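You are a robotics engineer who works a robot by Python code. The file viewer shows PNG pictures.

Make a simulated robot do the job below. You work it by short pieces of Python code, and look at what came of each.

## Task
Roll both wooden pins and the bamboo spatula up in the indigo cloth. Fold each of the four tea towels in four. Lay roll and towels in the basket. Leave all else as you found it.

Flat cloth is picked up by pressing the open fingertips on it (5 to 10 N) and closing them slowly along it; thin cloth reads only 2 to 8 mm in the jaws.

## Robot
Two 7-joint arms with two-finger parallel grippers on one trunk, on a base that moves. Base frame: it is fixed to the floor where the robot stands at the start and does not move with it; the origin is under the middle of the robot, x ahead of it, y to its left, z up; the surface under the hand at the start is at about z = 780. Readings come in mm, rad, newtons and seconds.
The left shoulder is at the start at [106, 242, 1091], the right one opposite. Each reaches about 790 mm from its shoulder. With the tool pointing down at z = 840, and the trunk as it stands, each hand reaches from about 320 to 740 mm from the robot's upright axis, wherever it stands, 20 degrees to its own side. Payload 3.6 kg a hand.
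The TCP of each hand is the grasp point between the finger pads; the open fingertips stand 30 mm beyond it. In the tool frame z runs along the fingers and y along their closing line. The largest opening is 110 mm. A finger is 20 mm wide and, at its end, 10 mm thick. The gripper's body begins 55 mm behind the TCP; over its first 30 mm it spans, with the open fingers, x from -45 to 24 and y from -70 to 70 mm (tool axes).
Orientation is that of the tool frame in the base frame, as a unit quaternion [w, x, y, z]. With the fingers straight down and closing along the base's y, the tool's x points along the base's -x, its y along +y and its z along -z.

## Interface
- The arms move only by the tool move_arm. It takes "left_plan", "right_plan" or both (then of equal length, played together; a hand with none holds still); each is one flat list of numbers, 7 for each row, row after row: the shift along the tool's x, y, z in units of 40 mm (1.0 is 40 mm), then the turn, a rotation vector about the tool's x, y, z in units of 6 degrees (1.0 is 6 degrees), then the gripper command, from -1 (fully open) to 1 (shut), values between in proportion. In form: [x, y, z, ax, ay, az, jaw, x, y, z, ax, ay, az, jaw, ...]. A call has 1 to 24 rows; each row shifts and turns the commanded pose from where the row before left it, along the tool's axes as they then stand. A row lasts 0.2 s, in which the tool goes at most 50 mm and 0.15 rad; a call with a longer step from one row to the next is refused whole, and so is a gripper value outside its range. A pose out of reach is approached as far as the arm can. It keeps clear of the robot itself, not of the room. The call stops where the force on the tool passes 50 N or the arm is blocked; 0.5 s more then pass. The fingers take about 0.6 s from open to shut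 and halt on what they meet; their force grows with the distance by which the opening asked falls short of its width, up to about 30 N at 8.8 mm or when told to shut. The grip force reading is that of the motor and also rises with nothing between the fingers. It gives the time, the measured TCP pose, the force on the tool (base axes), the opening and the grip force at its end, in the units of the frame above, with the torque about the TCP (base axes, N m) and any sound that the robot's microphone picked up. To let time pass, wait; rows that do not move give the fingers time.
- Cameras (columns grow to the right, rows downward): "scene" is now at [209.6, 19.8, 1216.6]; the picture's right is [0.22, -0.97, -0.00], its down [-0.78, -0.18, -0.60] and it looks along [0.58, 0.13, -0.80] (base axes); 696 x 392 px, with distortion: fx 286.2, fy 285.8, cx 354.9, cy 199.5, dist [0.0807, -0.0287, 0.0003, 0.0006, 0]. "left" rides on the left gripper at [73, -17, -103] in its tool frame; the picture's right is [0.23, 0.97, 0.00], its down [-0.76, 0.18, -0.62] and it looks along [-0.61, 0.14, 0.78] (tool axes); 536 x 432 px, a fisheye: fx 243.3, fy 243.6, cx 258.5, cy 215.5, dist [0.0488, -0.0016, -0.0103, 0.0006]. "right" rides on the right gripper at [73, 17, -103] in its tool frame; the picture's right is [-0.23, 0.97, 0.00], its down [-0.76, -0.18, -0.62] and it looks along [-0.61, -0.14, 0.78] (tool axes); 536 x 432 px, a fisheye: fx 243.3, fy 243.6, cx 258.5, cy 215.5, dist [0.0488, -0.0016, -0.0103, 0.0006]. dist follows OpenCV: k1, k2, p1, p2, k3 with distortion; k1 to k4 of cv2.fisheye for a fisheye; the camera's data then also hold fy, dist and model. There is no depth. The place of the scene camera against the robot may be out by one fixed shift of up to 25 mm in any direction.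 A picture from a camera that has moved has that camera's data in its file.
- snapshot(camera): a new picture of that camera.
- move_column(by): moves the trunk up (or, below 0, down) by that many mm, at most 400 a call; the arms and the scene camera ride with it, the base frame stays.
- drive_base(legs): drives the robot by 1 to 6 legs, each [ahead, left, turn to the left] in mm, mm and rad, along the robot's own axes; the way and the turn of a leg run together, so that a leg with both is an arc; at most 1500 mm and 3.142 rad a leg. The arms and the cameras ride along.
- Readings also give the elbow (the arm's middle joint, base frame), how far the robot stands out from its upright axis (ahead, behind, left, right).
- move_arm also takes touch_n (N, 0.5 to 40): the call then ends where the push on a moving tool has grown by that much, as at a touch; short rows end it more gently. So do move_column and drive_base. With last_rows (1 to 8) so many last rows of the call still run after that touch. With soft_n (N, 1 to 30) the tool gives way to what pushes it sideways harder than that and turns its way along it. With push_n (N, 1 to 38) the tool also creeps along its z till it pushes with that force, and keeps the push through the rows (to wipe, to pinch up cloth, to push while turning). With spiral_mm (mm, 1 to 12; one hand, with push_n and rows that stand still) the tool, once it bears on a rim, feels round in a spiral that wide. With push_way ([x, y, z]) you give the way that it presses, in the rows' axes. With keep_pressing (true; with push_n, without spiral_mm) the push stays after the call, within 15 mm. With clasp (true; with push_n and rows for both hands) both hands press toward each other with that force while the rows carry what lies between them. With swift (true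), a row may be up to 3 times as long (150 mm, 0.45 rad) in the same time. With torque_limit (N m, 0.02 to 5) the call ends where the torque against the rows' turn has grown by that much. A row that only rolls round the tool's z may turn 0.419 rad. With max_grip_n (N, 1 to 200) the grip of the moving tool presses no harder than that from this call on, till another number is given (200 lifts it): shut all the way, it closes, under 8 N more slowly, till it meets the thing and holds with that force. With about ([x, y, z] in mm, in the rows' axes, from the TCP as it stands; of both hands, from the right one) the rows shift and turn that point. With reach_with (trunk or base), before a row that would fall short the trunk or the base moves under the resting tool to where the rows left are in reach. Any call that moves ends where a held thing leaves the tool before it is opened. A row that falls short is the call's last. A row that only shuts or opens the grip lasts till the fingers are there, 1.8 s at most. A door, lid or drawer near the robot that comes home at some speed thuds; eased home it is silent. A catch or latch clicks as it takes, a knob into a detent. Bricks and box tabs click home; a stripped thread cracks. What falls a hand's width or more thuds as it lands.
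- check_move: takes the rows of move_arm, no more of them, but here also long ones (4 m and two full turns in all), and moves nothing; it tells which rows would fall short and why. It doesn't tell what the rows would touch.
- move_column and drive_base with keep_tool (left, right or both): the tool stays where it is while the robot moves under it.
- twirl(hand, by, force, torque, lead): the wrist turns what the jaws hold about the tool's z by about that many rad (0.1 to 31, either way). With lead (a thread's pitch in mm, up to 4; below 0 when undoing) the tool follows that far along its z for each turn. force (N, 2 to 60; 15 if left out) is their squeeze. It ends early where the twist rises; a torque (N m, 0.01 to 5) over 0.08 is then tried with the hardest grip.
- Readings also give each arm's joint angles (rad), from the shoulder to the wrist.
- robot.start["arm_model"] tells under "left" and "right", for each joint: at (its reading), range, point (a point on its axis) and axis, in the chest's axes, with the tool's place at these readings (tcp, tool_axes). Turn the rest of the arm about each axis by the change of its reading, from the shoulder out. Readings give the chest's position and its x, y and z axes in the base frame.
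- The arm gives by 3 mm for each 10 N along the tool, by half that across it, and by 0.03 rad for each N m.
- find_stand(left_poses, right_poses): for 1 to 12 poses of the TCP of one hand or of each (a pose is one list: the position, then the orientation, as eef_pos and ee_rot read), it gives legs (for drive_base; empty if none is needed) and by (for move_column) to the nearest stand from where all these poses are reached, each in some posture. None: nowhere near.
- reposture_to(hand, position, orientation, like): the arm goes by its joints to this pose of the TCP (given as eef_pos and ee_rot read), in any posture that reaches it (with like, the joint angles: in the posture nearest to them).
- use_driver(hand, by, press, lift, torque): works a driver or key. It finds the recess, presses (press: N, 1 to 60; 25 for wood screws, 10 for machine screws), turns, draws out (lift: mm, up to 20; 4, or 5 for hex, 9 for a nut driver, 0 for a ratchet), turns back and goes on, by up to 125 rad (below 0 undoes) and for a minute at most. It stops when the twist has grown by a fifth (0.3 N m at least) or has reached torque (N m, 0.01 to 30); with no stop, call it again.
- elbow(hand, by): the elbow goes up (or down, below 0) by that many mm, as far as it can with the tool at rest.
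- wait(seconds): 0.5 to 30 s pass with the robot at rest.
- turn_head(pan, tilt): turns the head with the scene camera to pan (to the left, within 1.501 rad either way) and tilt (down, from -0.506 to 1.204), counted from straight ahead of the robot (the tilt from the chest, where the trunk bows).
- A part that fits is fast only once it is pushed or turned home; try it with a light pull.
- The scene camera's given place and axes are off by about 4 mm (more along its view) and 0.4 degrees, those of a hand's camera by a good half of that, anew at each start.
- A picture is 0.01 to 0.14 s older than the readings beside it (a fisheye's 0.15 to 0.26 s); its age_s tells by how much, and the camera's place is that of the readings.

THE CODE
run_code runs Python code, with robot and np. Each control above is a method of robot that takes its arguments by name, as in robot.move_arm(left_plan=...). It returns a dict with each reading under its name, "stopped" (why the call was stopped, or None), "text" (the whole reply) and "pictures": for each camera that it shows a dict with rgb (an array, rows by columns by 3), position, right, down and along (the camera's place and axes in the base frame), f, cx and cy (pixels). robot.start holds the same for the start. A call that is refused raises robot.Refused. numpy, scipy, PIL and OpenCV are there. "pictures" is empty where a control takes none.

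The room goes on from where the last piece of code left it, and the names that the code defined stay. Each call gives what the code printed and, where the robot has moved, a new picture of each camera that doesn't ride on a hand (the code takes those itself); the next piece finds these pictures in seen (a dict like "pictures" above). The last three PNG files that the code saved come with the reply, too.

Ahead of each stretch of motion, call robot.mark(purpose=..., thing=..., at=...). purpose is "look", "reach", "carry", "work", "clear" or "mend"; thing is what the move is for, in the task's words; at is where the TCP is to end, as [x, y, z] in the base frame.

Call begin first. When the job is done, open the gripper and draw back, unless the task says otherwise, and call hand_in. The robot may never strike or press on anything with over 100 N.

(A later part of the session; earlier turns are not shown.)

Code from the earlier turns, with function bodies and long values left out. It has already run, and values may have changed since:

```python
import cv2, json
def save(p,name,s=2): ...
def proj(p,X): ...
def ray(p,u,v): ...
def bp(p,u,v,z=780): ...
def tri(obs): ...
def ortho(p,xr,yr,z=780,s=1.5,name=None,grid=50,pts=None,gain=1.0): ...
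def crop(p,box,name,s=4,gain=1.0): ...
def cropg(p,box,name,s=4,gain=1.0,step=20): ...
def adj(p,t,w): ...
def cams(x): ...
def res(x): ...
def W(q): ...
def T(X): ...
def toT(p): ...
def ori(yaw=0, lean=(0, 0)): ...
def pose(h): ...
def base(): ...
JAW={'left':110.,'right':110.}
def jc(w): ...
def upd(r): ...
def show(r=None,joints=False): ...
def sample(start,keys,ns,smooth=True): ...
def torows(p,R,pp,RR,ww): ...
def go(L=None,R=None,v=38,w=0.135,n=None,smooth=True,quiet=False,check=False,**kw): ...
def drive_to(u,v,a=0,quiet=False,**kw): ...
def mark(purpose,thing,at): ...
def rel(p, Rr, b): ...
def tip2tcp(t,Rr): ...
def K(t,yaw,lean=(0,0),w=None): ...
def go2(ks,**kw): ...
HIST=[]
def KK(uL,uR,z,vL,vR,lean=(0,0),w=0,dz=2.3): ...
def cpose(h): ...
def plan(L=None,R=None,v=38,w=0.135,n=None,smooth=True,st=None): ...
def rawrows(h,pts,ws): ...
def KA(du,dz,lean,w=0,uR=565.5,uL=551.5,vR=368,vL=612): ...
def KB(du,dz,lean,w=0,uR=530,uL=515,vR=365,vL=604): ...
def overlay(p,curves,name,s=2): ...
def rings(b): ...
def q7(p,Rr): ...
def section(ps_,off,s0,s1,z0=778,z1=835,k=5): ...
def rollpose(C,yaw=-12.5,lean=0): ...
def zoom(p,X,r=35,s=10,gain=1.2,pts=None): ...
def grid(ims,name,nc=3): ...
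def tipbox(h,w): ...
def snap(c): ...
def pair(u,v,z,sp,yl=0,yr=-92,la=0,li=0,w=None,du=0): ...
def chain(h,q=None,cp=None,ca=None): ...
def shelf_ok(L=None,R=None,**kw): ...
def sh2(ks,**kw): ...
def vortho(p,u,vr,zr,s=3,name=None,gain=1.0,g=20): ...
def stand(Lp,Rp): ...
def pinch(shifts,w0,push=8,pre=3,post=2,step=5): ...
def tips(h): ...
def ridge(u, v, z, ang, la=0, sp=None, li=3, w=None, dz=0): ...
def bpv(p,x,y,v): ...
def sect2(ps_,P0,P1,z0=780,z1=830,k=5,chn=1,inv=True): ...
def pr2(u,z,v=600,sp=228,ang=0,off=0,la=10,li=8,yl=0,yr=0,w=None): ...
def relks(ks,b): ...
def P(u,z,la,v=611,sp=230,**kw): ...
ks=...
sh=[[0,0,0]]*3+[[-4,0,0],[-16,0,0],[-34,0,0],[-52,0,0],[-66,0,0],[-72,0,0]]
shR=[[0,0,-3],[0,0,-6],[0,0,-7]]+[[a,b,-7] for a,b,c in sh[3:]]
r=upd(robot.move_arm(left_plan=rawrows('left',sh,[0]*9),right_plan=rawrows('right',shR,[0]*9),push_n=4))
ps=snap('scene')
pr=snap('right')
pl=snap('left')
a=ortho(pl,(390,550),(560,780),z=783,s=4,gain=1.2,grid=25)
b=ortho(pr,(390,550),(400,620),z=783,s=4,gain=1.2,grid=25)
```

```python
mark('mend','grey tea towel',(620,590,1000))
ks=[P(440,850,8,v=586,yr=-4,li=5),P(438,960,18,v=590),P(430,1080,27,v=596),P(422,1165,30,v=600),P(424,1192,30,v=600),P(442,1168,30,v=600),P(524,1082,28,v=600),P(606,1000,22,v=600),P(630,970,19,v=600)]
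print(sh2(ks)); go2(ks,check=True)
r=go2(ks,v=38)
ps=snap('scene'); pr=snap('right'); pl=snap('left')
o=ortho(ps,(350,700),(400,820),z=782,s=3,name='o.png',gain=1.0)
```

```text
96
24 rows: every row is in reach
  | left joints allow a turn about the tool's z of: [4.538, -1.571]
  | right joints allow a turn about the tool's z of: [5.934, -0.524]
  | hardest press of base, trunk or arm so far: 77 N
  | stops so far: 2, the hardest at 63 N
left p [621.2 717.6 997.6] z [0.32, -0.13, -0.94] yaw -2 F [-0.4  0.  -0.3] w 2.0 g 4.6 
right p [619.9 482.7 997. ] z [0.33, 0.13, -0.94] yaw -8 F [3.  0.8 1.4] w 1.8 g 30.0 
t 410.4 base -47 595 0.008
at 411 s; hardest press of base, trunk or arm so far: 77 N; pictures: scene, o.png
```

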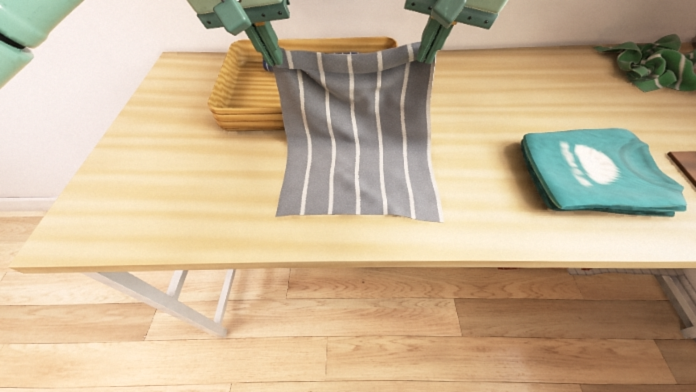

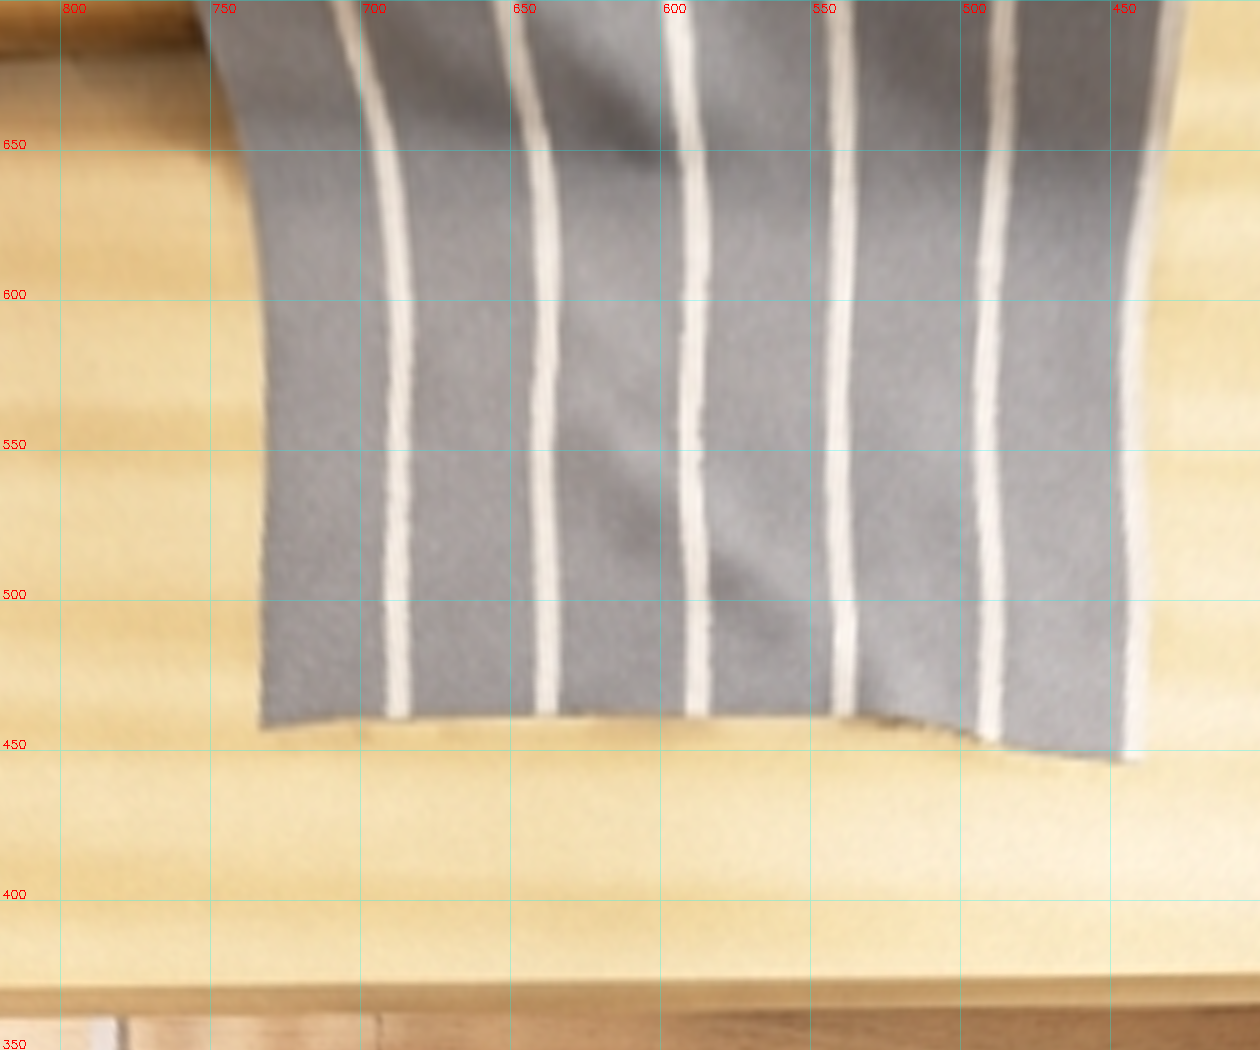

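```python
def P2(u,z,la,v=585,sp=231,du=0,li=5,yr=0,yl=0,dz=0,w=0):
    return (K((u+du/2,v+sp/2,z+dz/2),yl,lean=(la,-li),w=w),K((u-du/2,v-sp/2,z-dz/2),yr,lean=(la,li),w=w))
mark('work','grey tea towel',(450,585,820))
ks=[P2(606,925,13,v=596,yr=-7,li=7),P2(548,862,5,v=590,du=4,yr=-4),P2(505,820,-3,du=8,yr=-2,li=4),P2(478,802,-8,du=8,li=3,dz=3),P2(449,792,-10,du=8,li=3,dz=3)]
go2(ks,check=True)
r=go2(ks,v=26)
ps=snap('scene'); pr=snap('right'); pl=snap('left')
a=ortho(pl,(400,560),(560,780),z=783,s=4,gain=1.2,grid=25); b=ortho(pr,(400,560),(400,620),z=783,s=4,gain=1.2,grid=25)
grid([a,b],'o.png',2)
o=ortho(ps,(380,720),(400,820),z=784,s=3,name='o2.png',gain=1.0)
```

```text
9 rows: every row is in reach
  | left joints allow a turn about the tool's z of: [5.236, -1.92]
  | right joints allow a turn about the tool's z of: [5.934, -0.524]
  | hardest press of base, trunk or arm so far: 77 N
  | stops so far: 2, the hardest at 63 N
left p [457.6 701.5 823.1] z [-0.17, -0.06, -0.98] yaw 1 F [-0.1  0.3 -0.7] w 2.0 g 3.7 
right p [450.  467.8 820.2] z [-0.17, 0.05, -0.98] yaw -0 F [4.  1.6 1.4] w 1.8 g 30.5 
t 413.8 base -47 595 0.008
at 414 s; hardest press of base, trunk or arm so far: 77 N; pictures: scene, o.png, o2.png
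```

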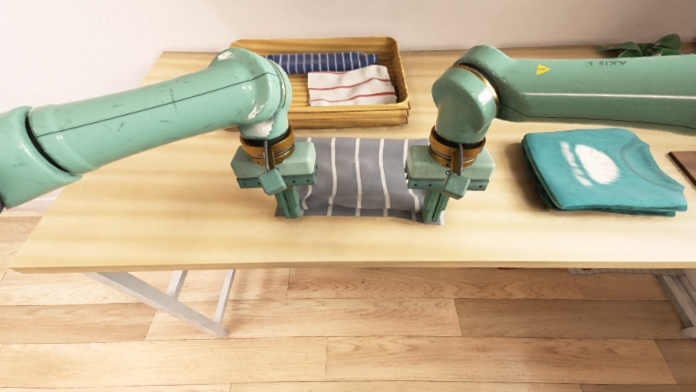

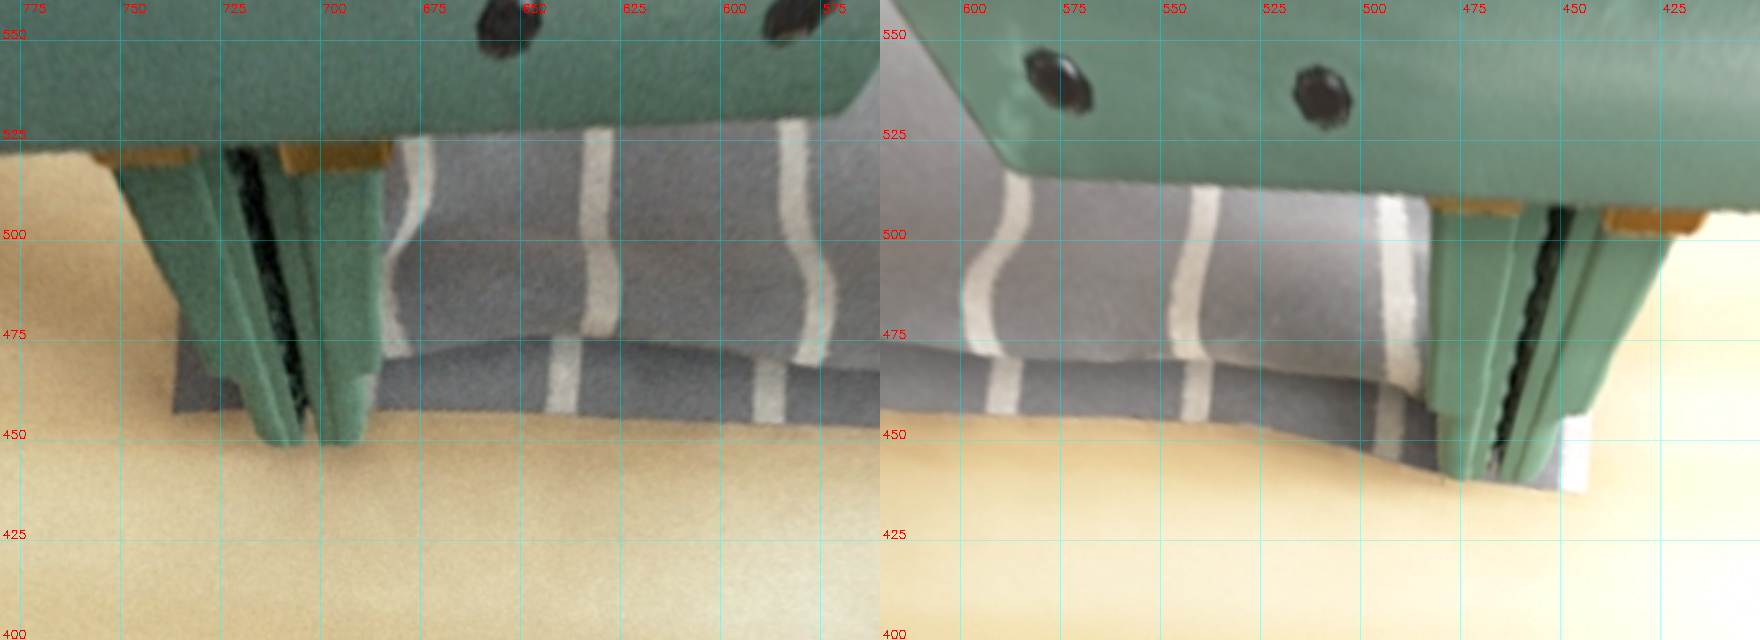

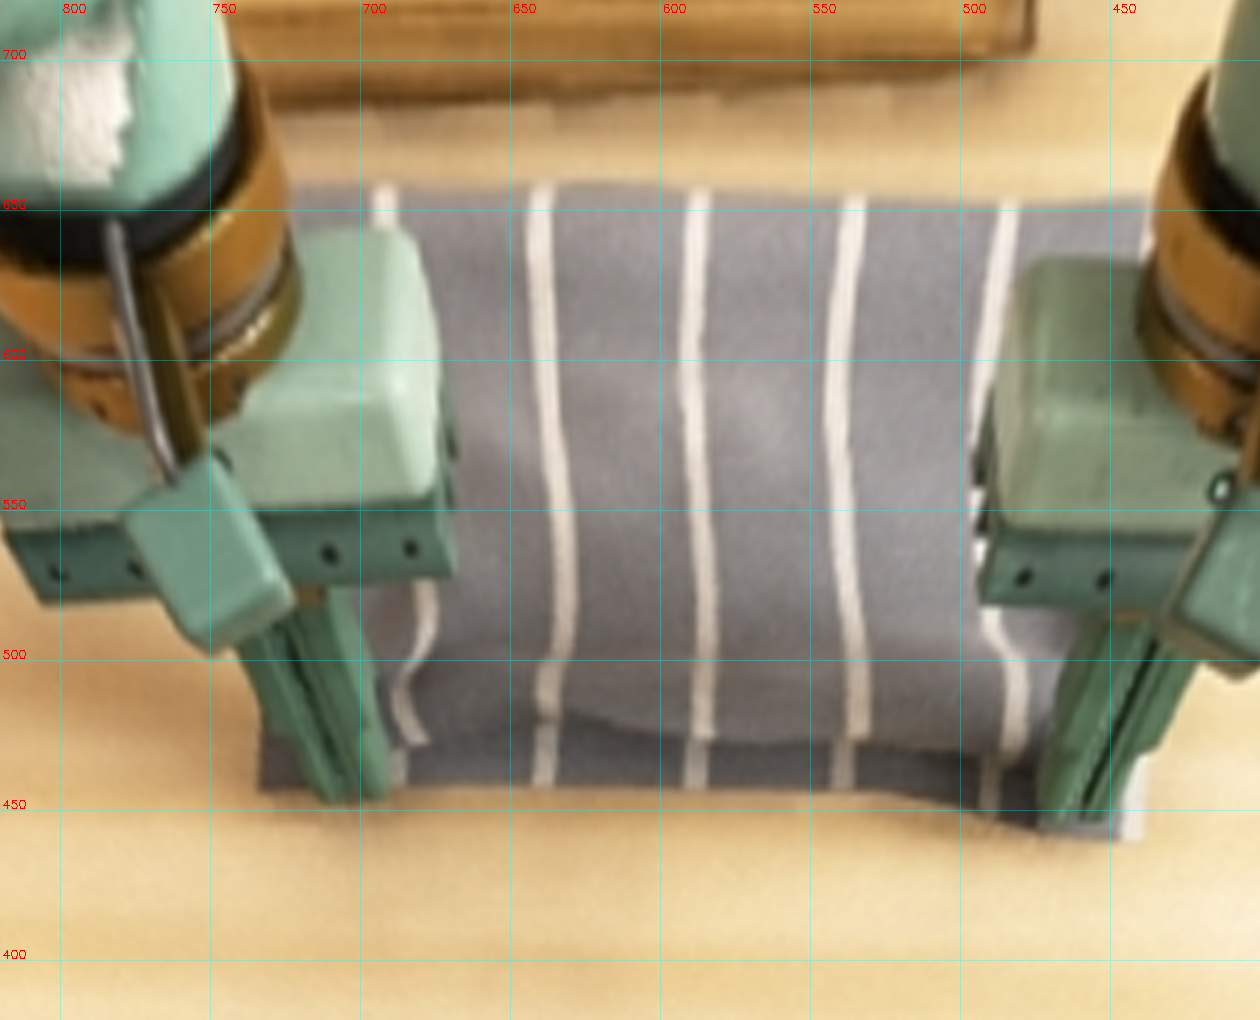

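```python
mark('clear','grey tea towel',(450,585,870))
ws=[0,0,0,0,14,26,36]
def sh_(s): return [[-4,0,-3],[-6,0,-6],[-6,0,-6],[-6,0,-6],[-6,s*6,-6],[-6,s*12,-6],[-6,s*17,-6]]
r=upd(robot.move_arm(left_plan=rawrows('left',sh_(1),ws),right_plan=rawrows('right',sh_(-1),ws),push_n=3)); JAW['left']=JAW['right']=36.; show(r)
r=go(L=[K((444,722,815),0,(-6,-2),w=42),K((420,715,865),0,(5,0),w=46)],R=[K((436,448,815),0,(-6,2),w=42),K((450,455,865),0,(0,0),w=46)],v=30)
ps=snap('scene'); pr=snap('right'); pl=snap('left')
a=ortho(pl,(400,620),(560,780),z=783,s=4,gain=1.2,grid=25); b=ortho(pr,(400,620),(400,620),z=783,s=4,gain=1.2,grid=25)
grid([a,b],'o.png',2)
o=ortho(ps,(380,720),(400,820),z=784,s=3,name='o2.png',gain=1.0)
```

```text
| left joints allow a turn about the tool's z of: [5.236, -1.92]
  | right joints allow a turn about the tool's z of: [5.934, -0.524]
  | hardest press of base, trunk or arm so far: 77 N
  | stops so far: 2, the hardest at 63 N
left p [451.9 717.5 818.2] z [-0.17, -0.06, -0.98] yaw 1 F [-0.2 -1.1  3.8] w 36.2 g 0.0 
right p [444.4 450.4 816.3] z [-0.17, 0.06, -0.98] yaw -1 F [4.  1.4 1.3] w 36.4 g 0.0 
t 415.6 base -47 595 0.008
  | left joints allow a turn about the tool's z of: [5.585, -1.047]
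  | right joints allow a turn about the tool's z of: [5.934, -0.524]
  | hardest press of base, trunk or arm so far: 77 N
  | stops so far: 2, the hardest at 63 N
left p [417.9 715.5 894.6] z [0.09, 0.01, -1.0] yaw -0 F [-0.4  0.2 -0.4] w 44.2 g 0.1 
right p [448.4 456.2 895.8] z [-0.0, -0.01, -1.0] yaw 0 F [3.5 1.6 1.2] w 44.4 g 0.1 
t 417.3 base -47 595 0.008
at 417 s; hardest press of base, trunk or arm so far: 77 N; pictures: scene, o.png, o2.png
```

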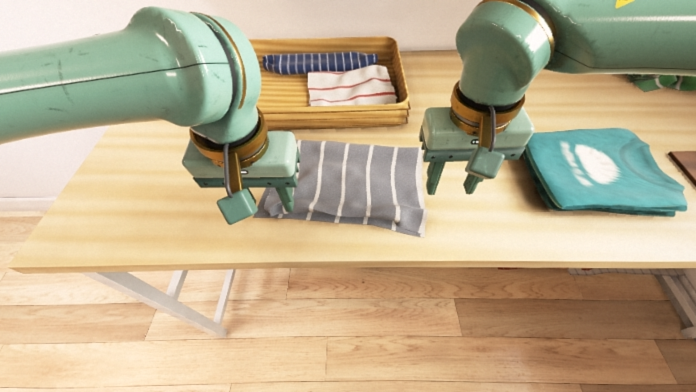

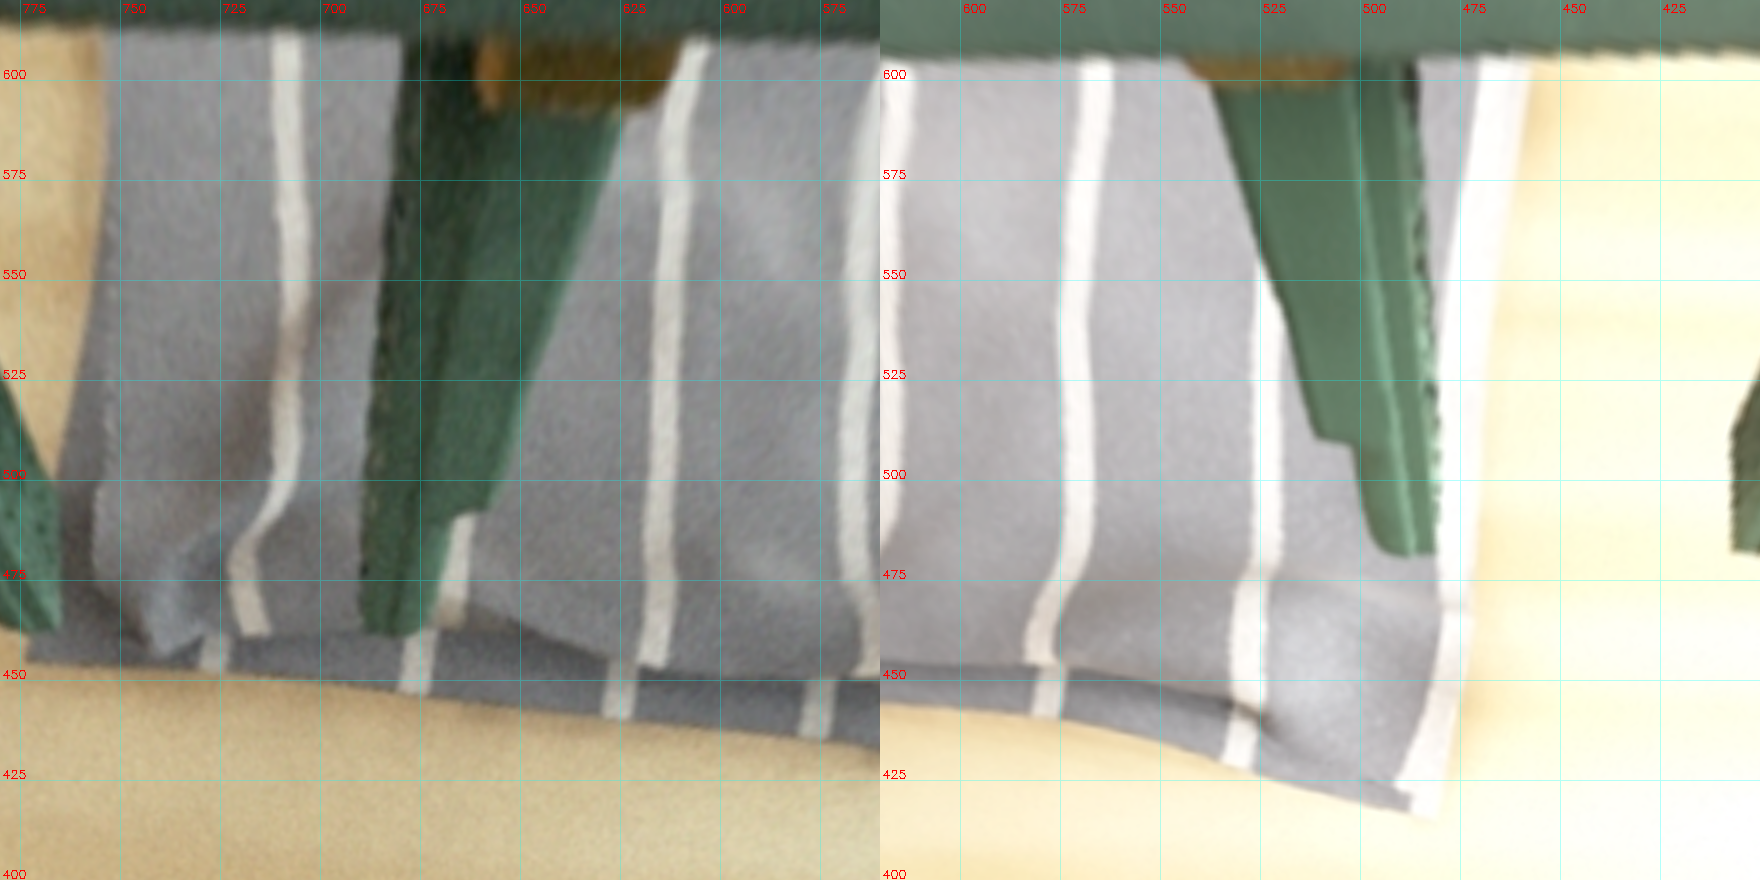

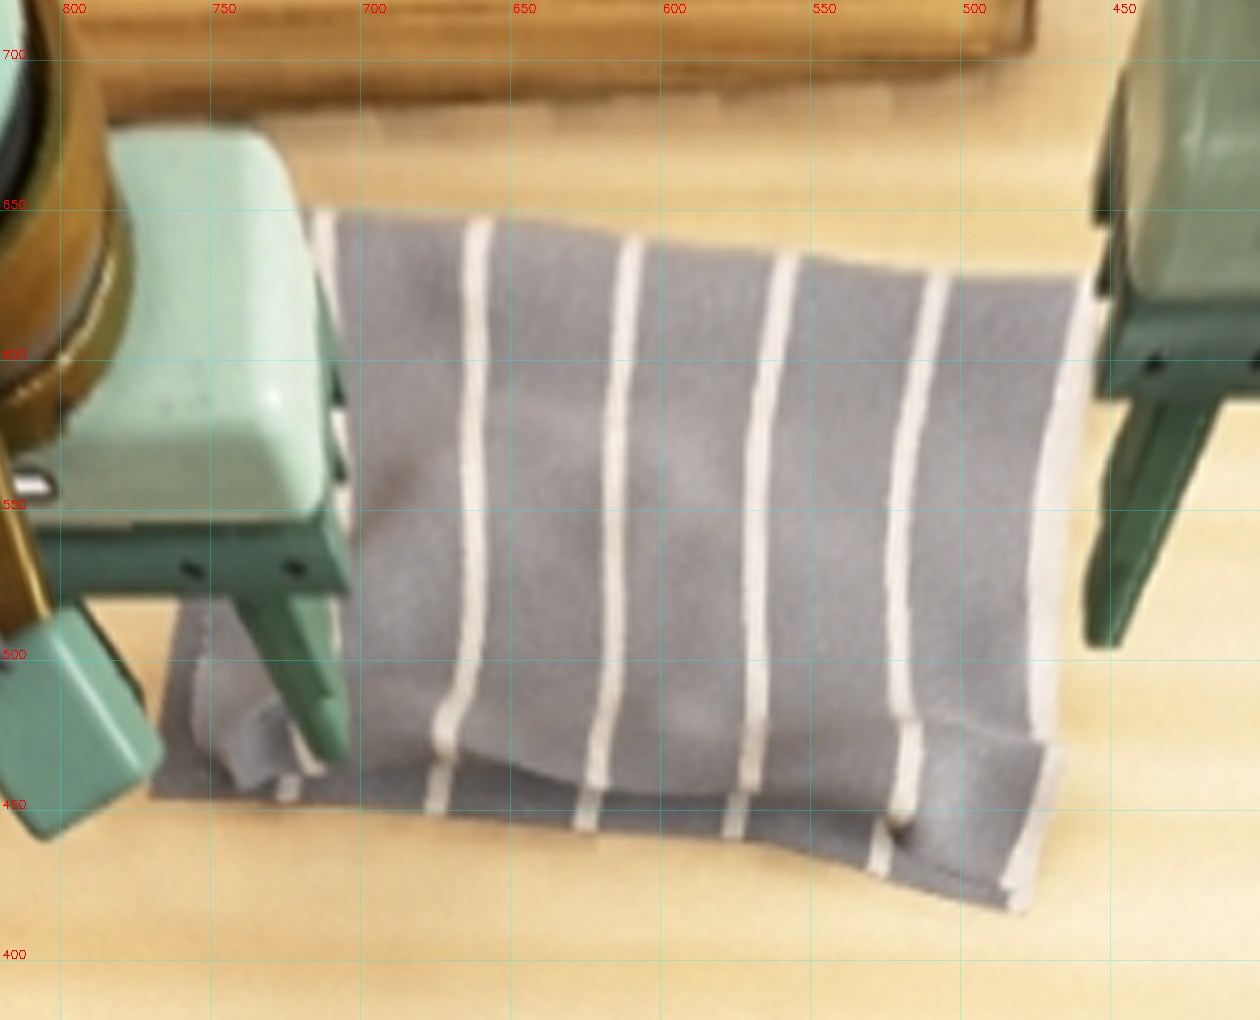

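```python
mark('reach','grey tea towel',(452,624,830))
r=drive_to(70,612,0,quiet=True); print(base())
ya=-5
L=[K((480,665,850),-3,(6,0),w=46),K((452,624,806),ya,(8,0),w=46)]
R=[K((606,540,862),-3,(-2,0),w=46),K((617,608,822),ya,(-3,0),w=46)]
go(L=L,R=R,check=True)
r=go(L=L,R=R,v=30)
ps=snap('scene'); pr=snap('right'); pl=snap('left')
a=ortho(pl,(400,560),(520,730),z=783,s=4,gain=1.2,grid=25); b=ortho(pr,(540,700),(500,710),z=783,s=4,gain=1.2,grid=25)
c=ortho(HIST[115][2],(440,600),(490,700),z=783,s=4,gain=1.2,grid=25); d=ortho(HIST[116][2],(580,740),(490,700),z=783,s=4,gain=1.2,grid=25)
grid([a,b,c,d],'o.png',2)
```

```text
[ 70.2 615.3  -0. ]
6 rows: every row is in reach
  | left joints allow a turn about the tool's z of: [5.76, -0.524]
  | right joints allow a turn about the tool's z of: [5.76, -0.524]
  | hardest press of base, trunk or arm so far: 77 N
  | stops so far: 2, the hardest at 63 N
left p [447.2 624.9 835.8] z [0.13, 0.0, -0.99] yaw -5 F [-0.2  0.1 -0.1] w 44.2 g 0.0 
right p [619.7 608.3 852.2] z [-0.05, -0.0, -1.0] yaw -5 F [3.1 1.1 1.2] w 44.4 g 0.0 
t 421.9 base 70 615 -0.007
at 422 s; hardest press of base, trunk or arm so far: 77 N; pictures: scene, o.png
```

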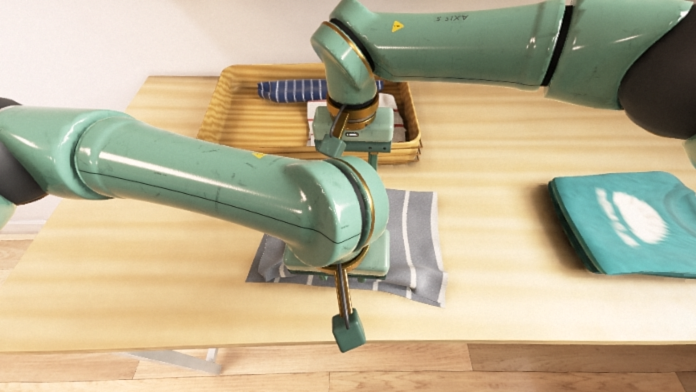

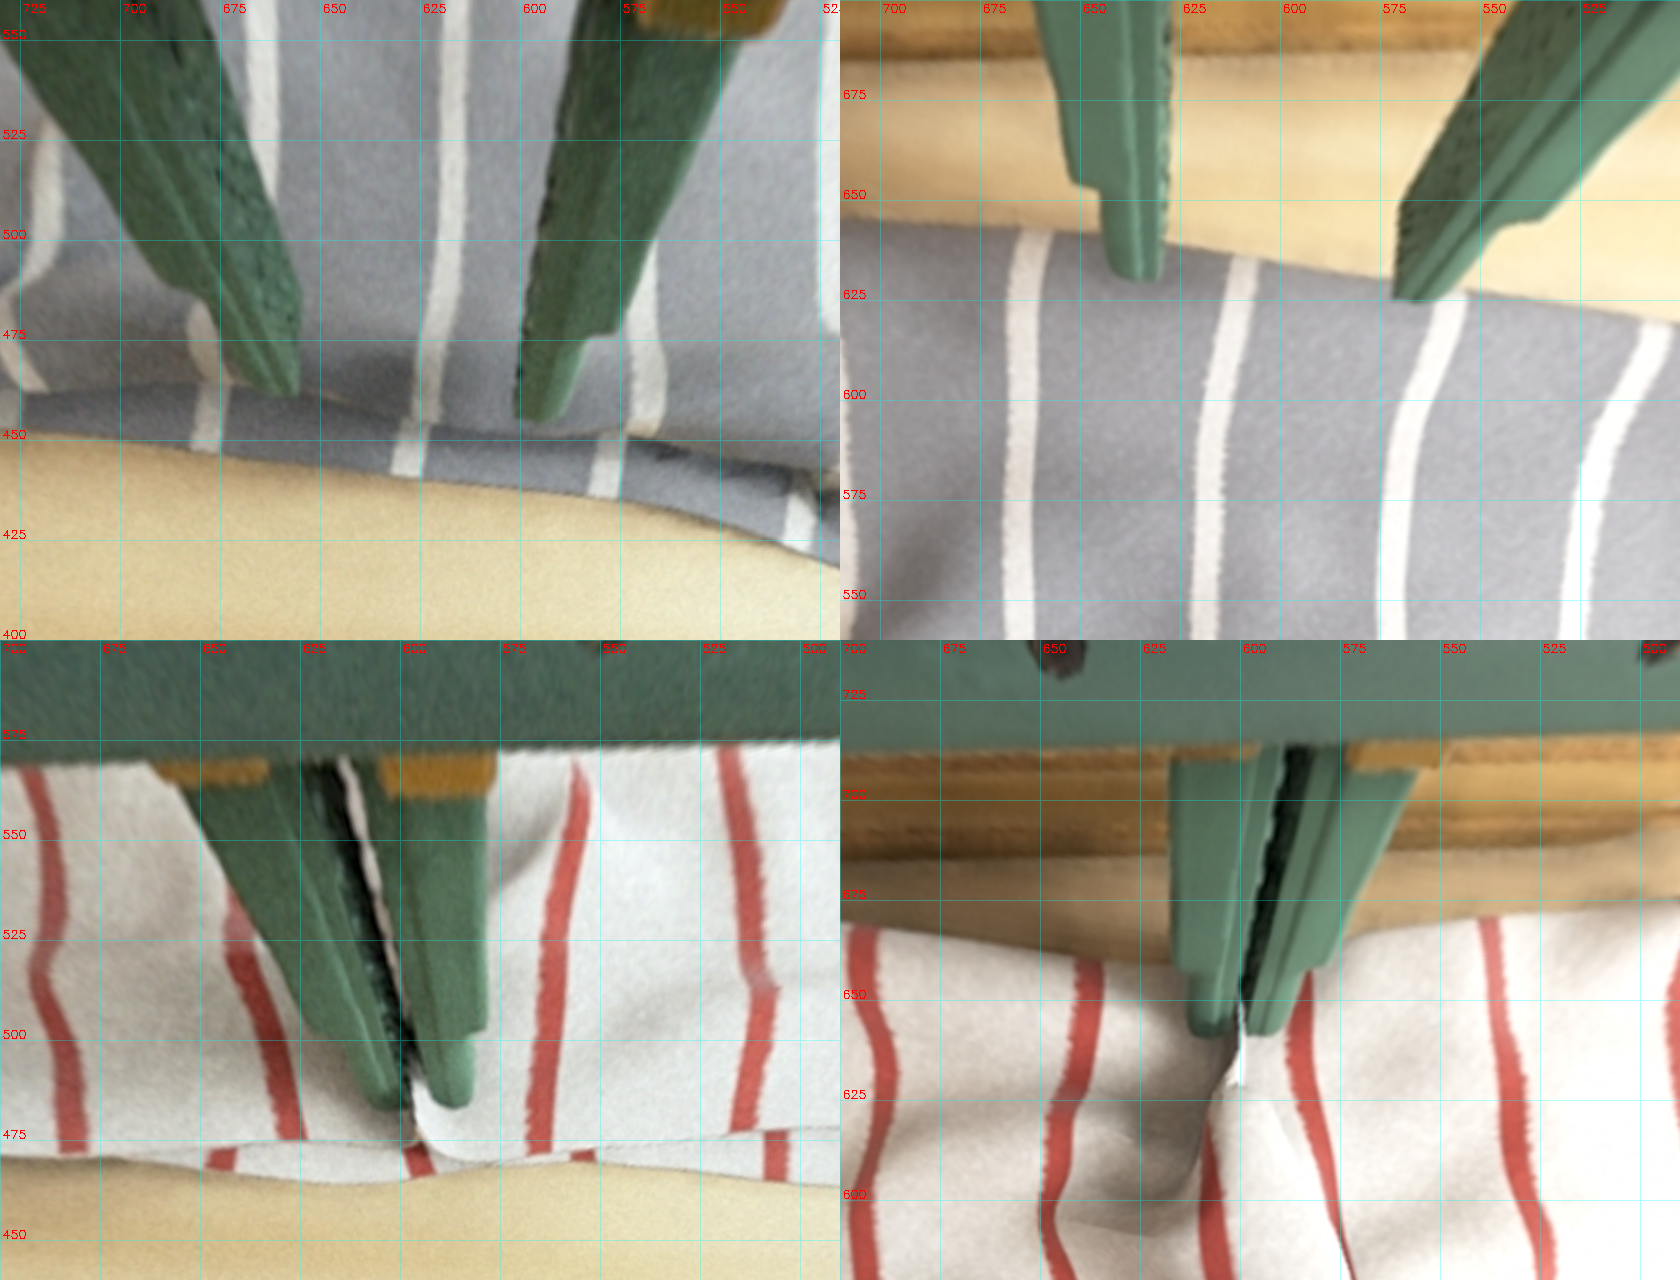

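```python
r=go(L=[K((453,624,788),-6,(8,0),w=46)],R=[K((619,608,788),-6,(-3,0),w=46)],v=14,quiet=True)
r=pinch({'left':[0,0,0],'right':[0,0,0]},46,push=8,step=7)
ps=snap('scene'); pr=snap('right'); pl=snap('left')
a=ortho(pl,(400,560),(520,730),z=783,s=4,gain=1.2,grid=25); b=ortho(pr,(540,700),(500,710),z=783,s=4,gain=1.2,grid=25)
grid([a,b],'o.png',2)
```

```text
| left joints allow a turn about the tool's z of: [5.585, -0.698]
  | right joints allow a turn about the tool's z of: [5.76, -0.524]
  | hardest press of base, trunk or arm so far: 77 N
  | stops so far: 2, the hardest at 63 N
left p [449.8 623.6 816.8] z [0.15, -0.0, -0.99] yaw -6 F [0.9 1.6 8.7] w 8.6 g 27.8 
right p [619.1 608.5 812.3] z [-0.05, 0.01, -1.0] yaw -6 F [3.2 0.6 8.8] w 2.0 g 30.2 
t 427.4 base 70 615 -0.007
at 427 s; hardest press of base, trunk or arm so far: 77 N; pictures: scene, o.png
```

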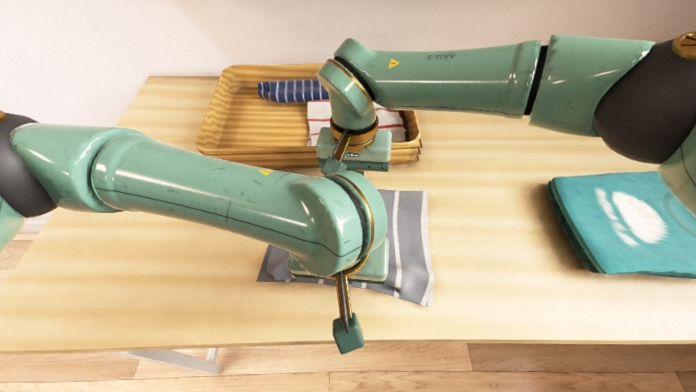

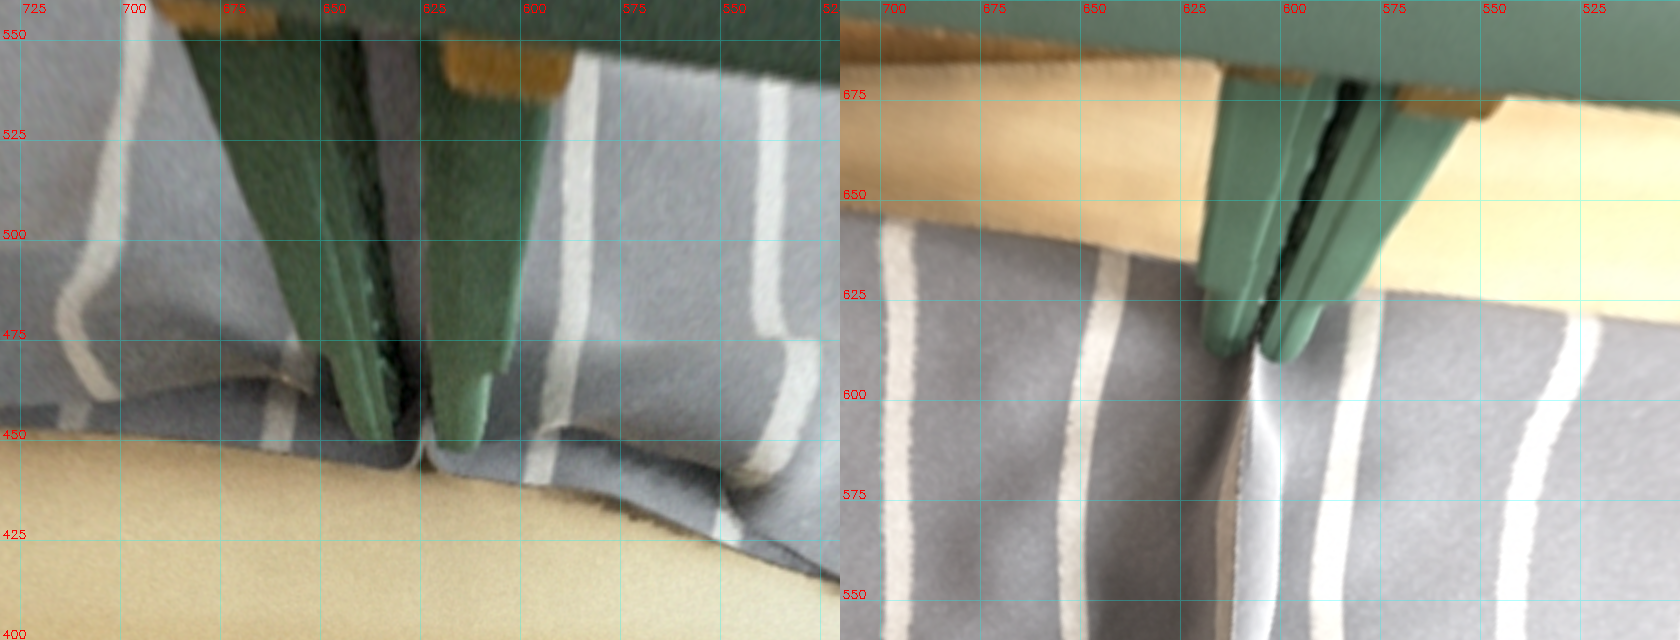

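```python
tl,tr=tips('left'),tips('right'); D=float(np.linalg.norm((tr-tl)[:2])); print(tl,tr,D)
mark('work','grey tea towel',(540,612,1000))
ks=[ridge(536,616,815,-6,0,sp=D+1,li=5,w=0),ridge(533,615,870,-18,4,sp=D+4,li=4,w=0),ridge(530,614,930,-50,12,sp=D+6,w=0),ridge(536,612,960,-87,22,sp=D+7,w=0)]
print(sh2(ks)); go2(ks,check=True)
r=go2(ks,v=30)
ps=snap('scene'); pr=snap('right'); pl=snap('left')
save(ps,'s.png',2)
grid([cv2.resize(pl['rgb'],None,fx=1.6,fy=1.6,interpolation=cv2.INTER_CUBIC),cv2.resize(pr['rgb'],None,fx=1.6,fy=1.6,interpolation=cv2.INTER_CUBIC)],'h.png',2)
```

```text
[454.9 623.5 783.4] [617.3 608.7 778.3] 163.1263222692035
91
13 rows: every row is in reach
  | left joints allow a turn about the tool's z of: [4.189, -2.269]
  | right joints allow a turn about the tool's z of: [4.014, -2.618]
  | hardest press of base, trunk or arm so far: 77 N
  | stops so far: 2, the hardest at 63 N
left p [520.2 697.9 988. ] z [0.37, -0.06, -0.93] yaw -87 F [ 0.5 -8.1 -0.3] w 5.6 g 18.5 
right p [530.2 527.4 989.6] z [0.37, 0.06, -0.93] yaw -87 F [ 0.   7.4 -0.2] w 2.0 g 29.9 
t 430.7 base 70 615 -0.007
at 431 s; hardest press of base, trunk or arm so far: 77 N; pictures: scene, s.png, h.png
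```

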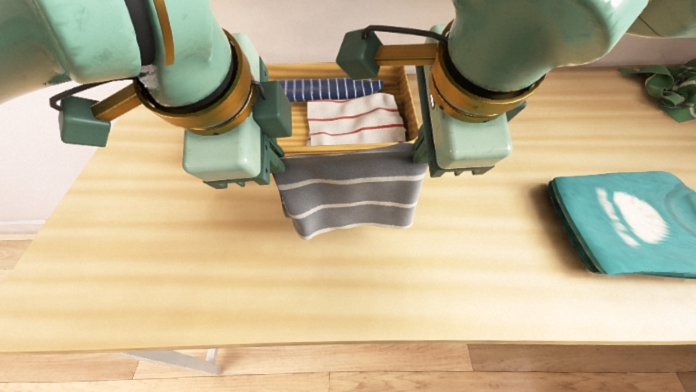

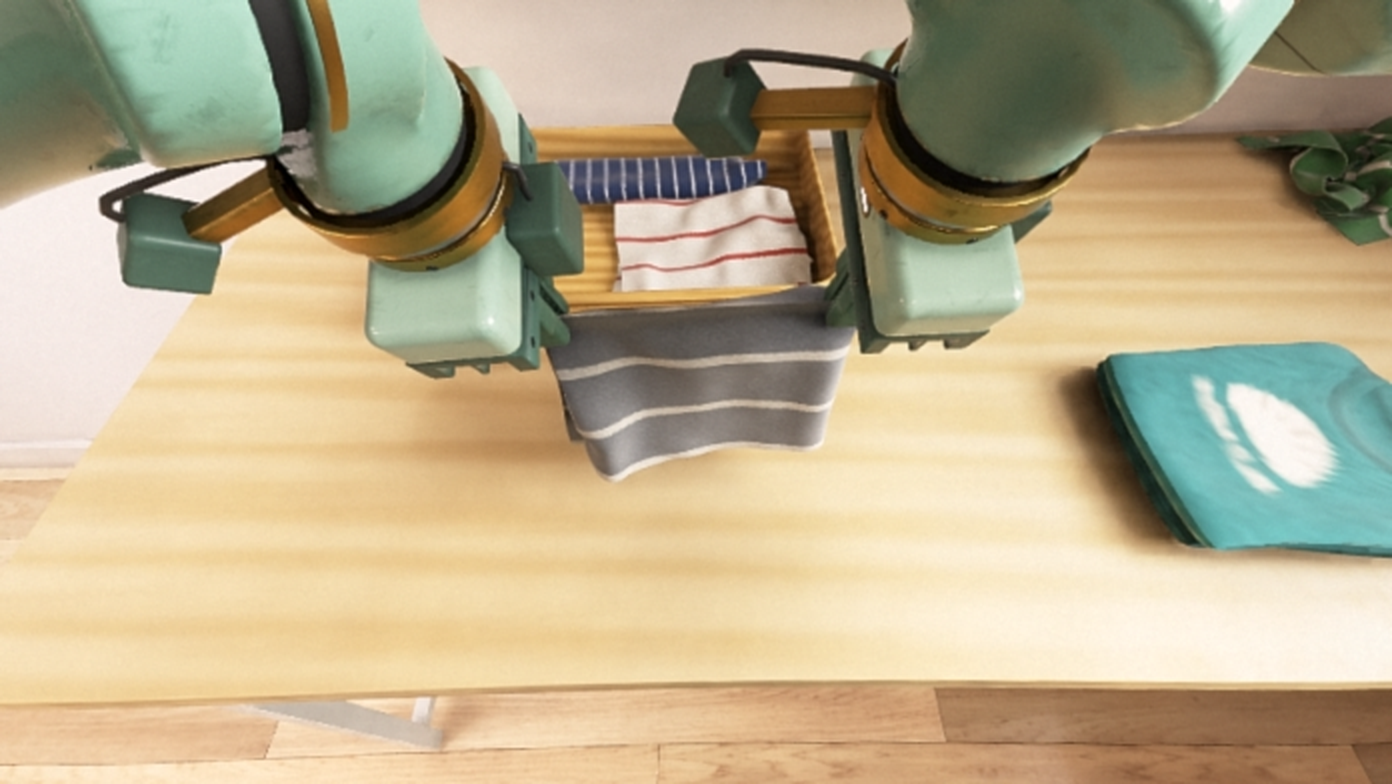

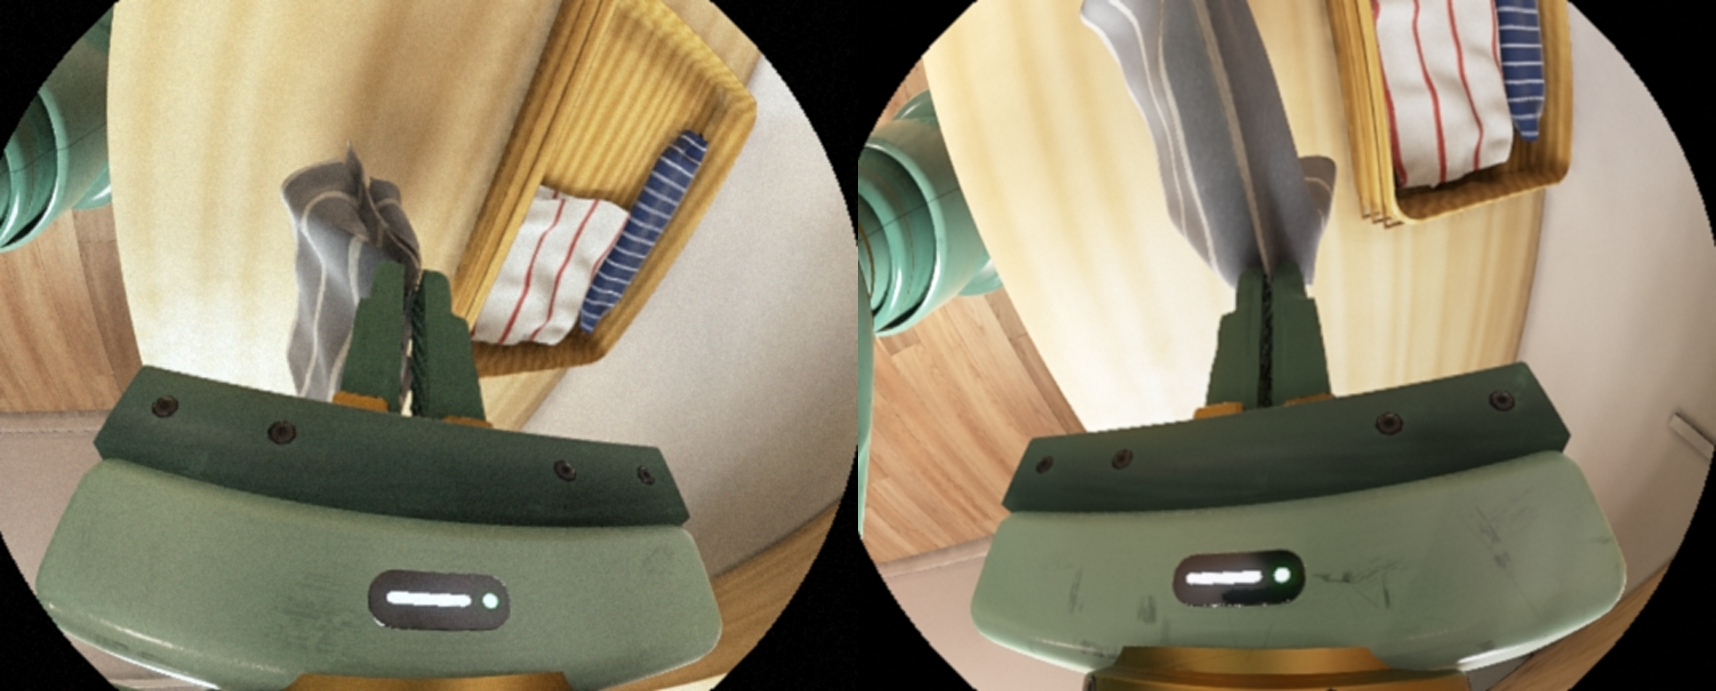

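```python
mark('carry','grey tea towel',(829,783,833))
D=D+2.5
r=go2([ridge(538,612,950,-87,23,sp=D,w=0)],v=15)
r=drive_to(162,786,0)
ps=snap('scene'); pr=snap('right'); pl=snap('left')
print(tips('left'),tips('right'))
o=ortho(ps,(640,1000),(460,940),z=787,s=2.5,name='o.png',gain=1.0)
a=ortho(pl,(640,1000),(600,960),z=787,s=2.5,gain=1.0);b=ortho(pr,(640,1000),(600,960),z=787,s=2.5,gain=1.0)
grid([a,b],'o2.png',2)
```

```text
| left joints allow a turn about the tool's z of: [4.189, -2.269]
  | right joints allow a turn about the tool's z of: [4.014, -2.618]
  | hardest press of base, trunk or arm so far: 77 N
  | stops so far: 2, the hardest at 63 N
left p [521.1 696.3 978.1] z [0.39, -0.05, -0.92] yaw -87 F [ 0.2 -6.7 -0.4] w 5.6 g 18.4 
right p [530.2 526.9 977.5] z [0.39, 0.05, -0.92] yaw -87 F [0.2 6.2 0.2] w 2.0 g 30.0 
t 431.7 base 70 615 -0.007
  | hardest press of base, trunk or arm so far: 77 N
  | stops so far: 2, the hardest at 63 N
left p [611.6 867.8 978.1] z [0.39, -0.04, -0.92] yaw -86 F [ 0.1 -6.5 -0.7] w 5.6 g 18.0 
right p [622.2 698.8 977.9] z [0.39, 0.05, -0.92] yaw -86 F [-0.6  6.2 -0.2] w 2.0 g 30.3 
t 433.8 base 159 781 0.003
[623.4 866.5 950.5] [633.9 700.3 950.3]
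at 434 s; hardest press of base, trunk or arm so far: 77 N; pictures: scene, o.png, o2.png
```

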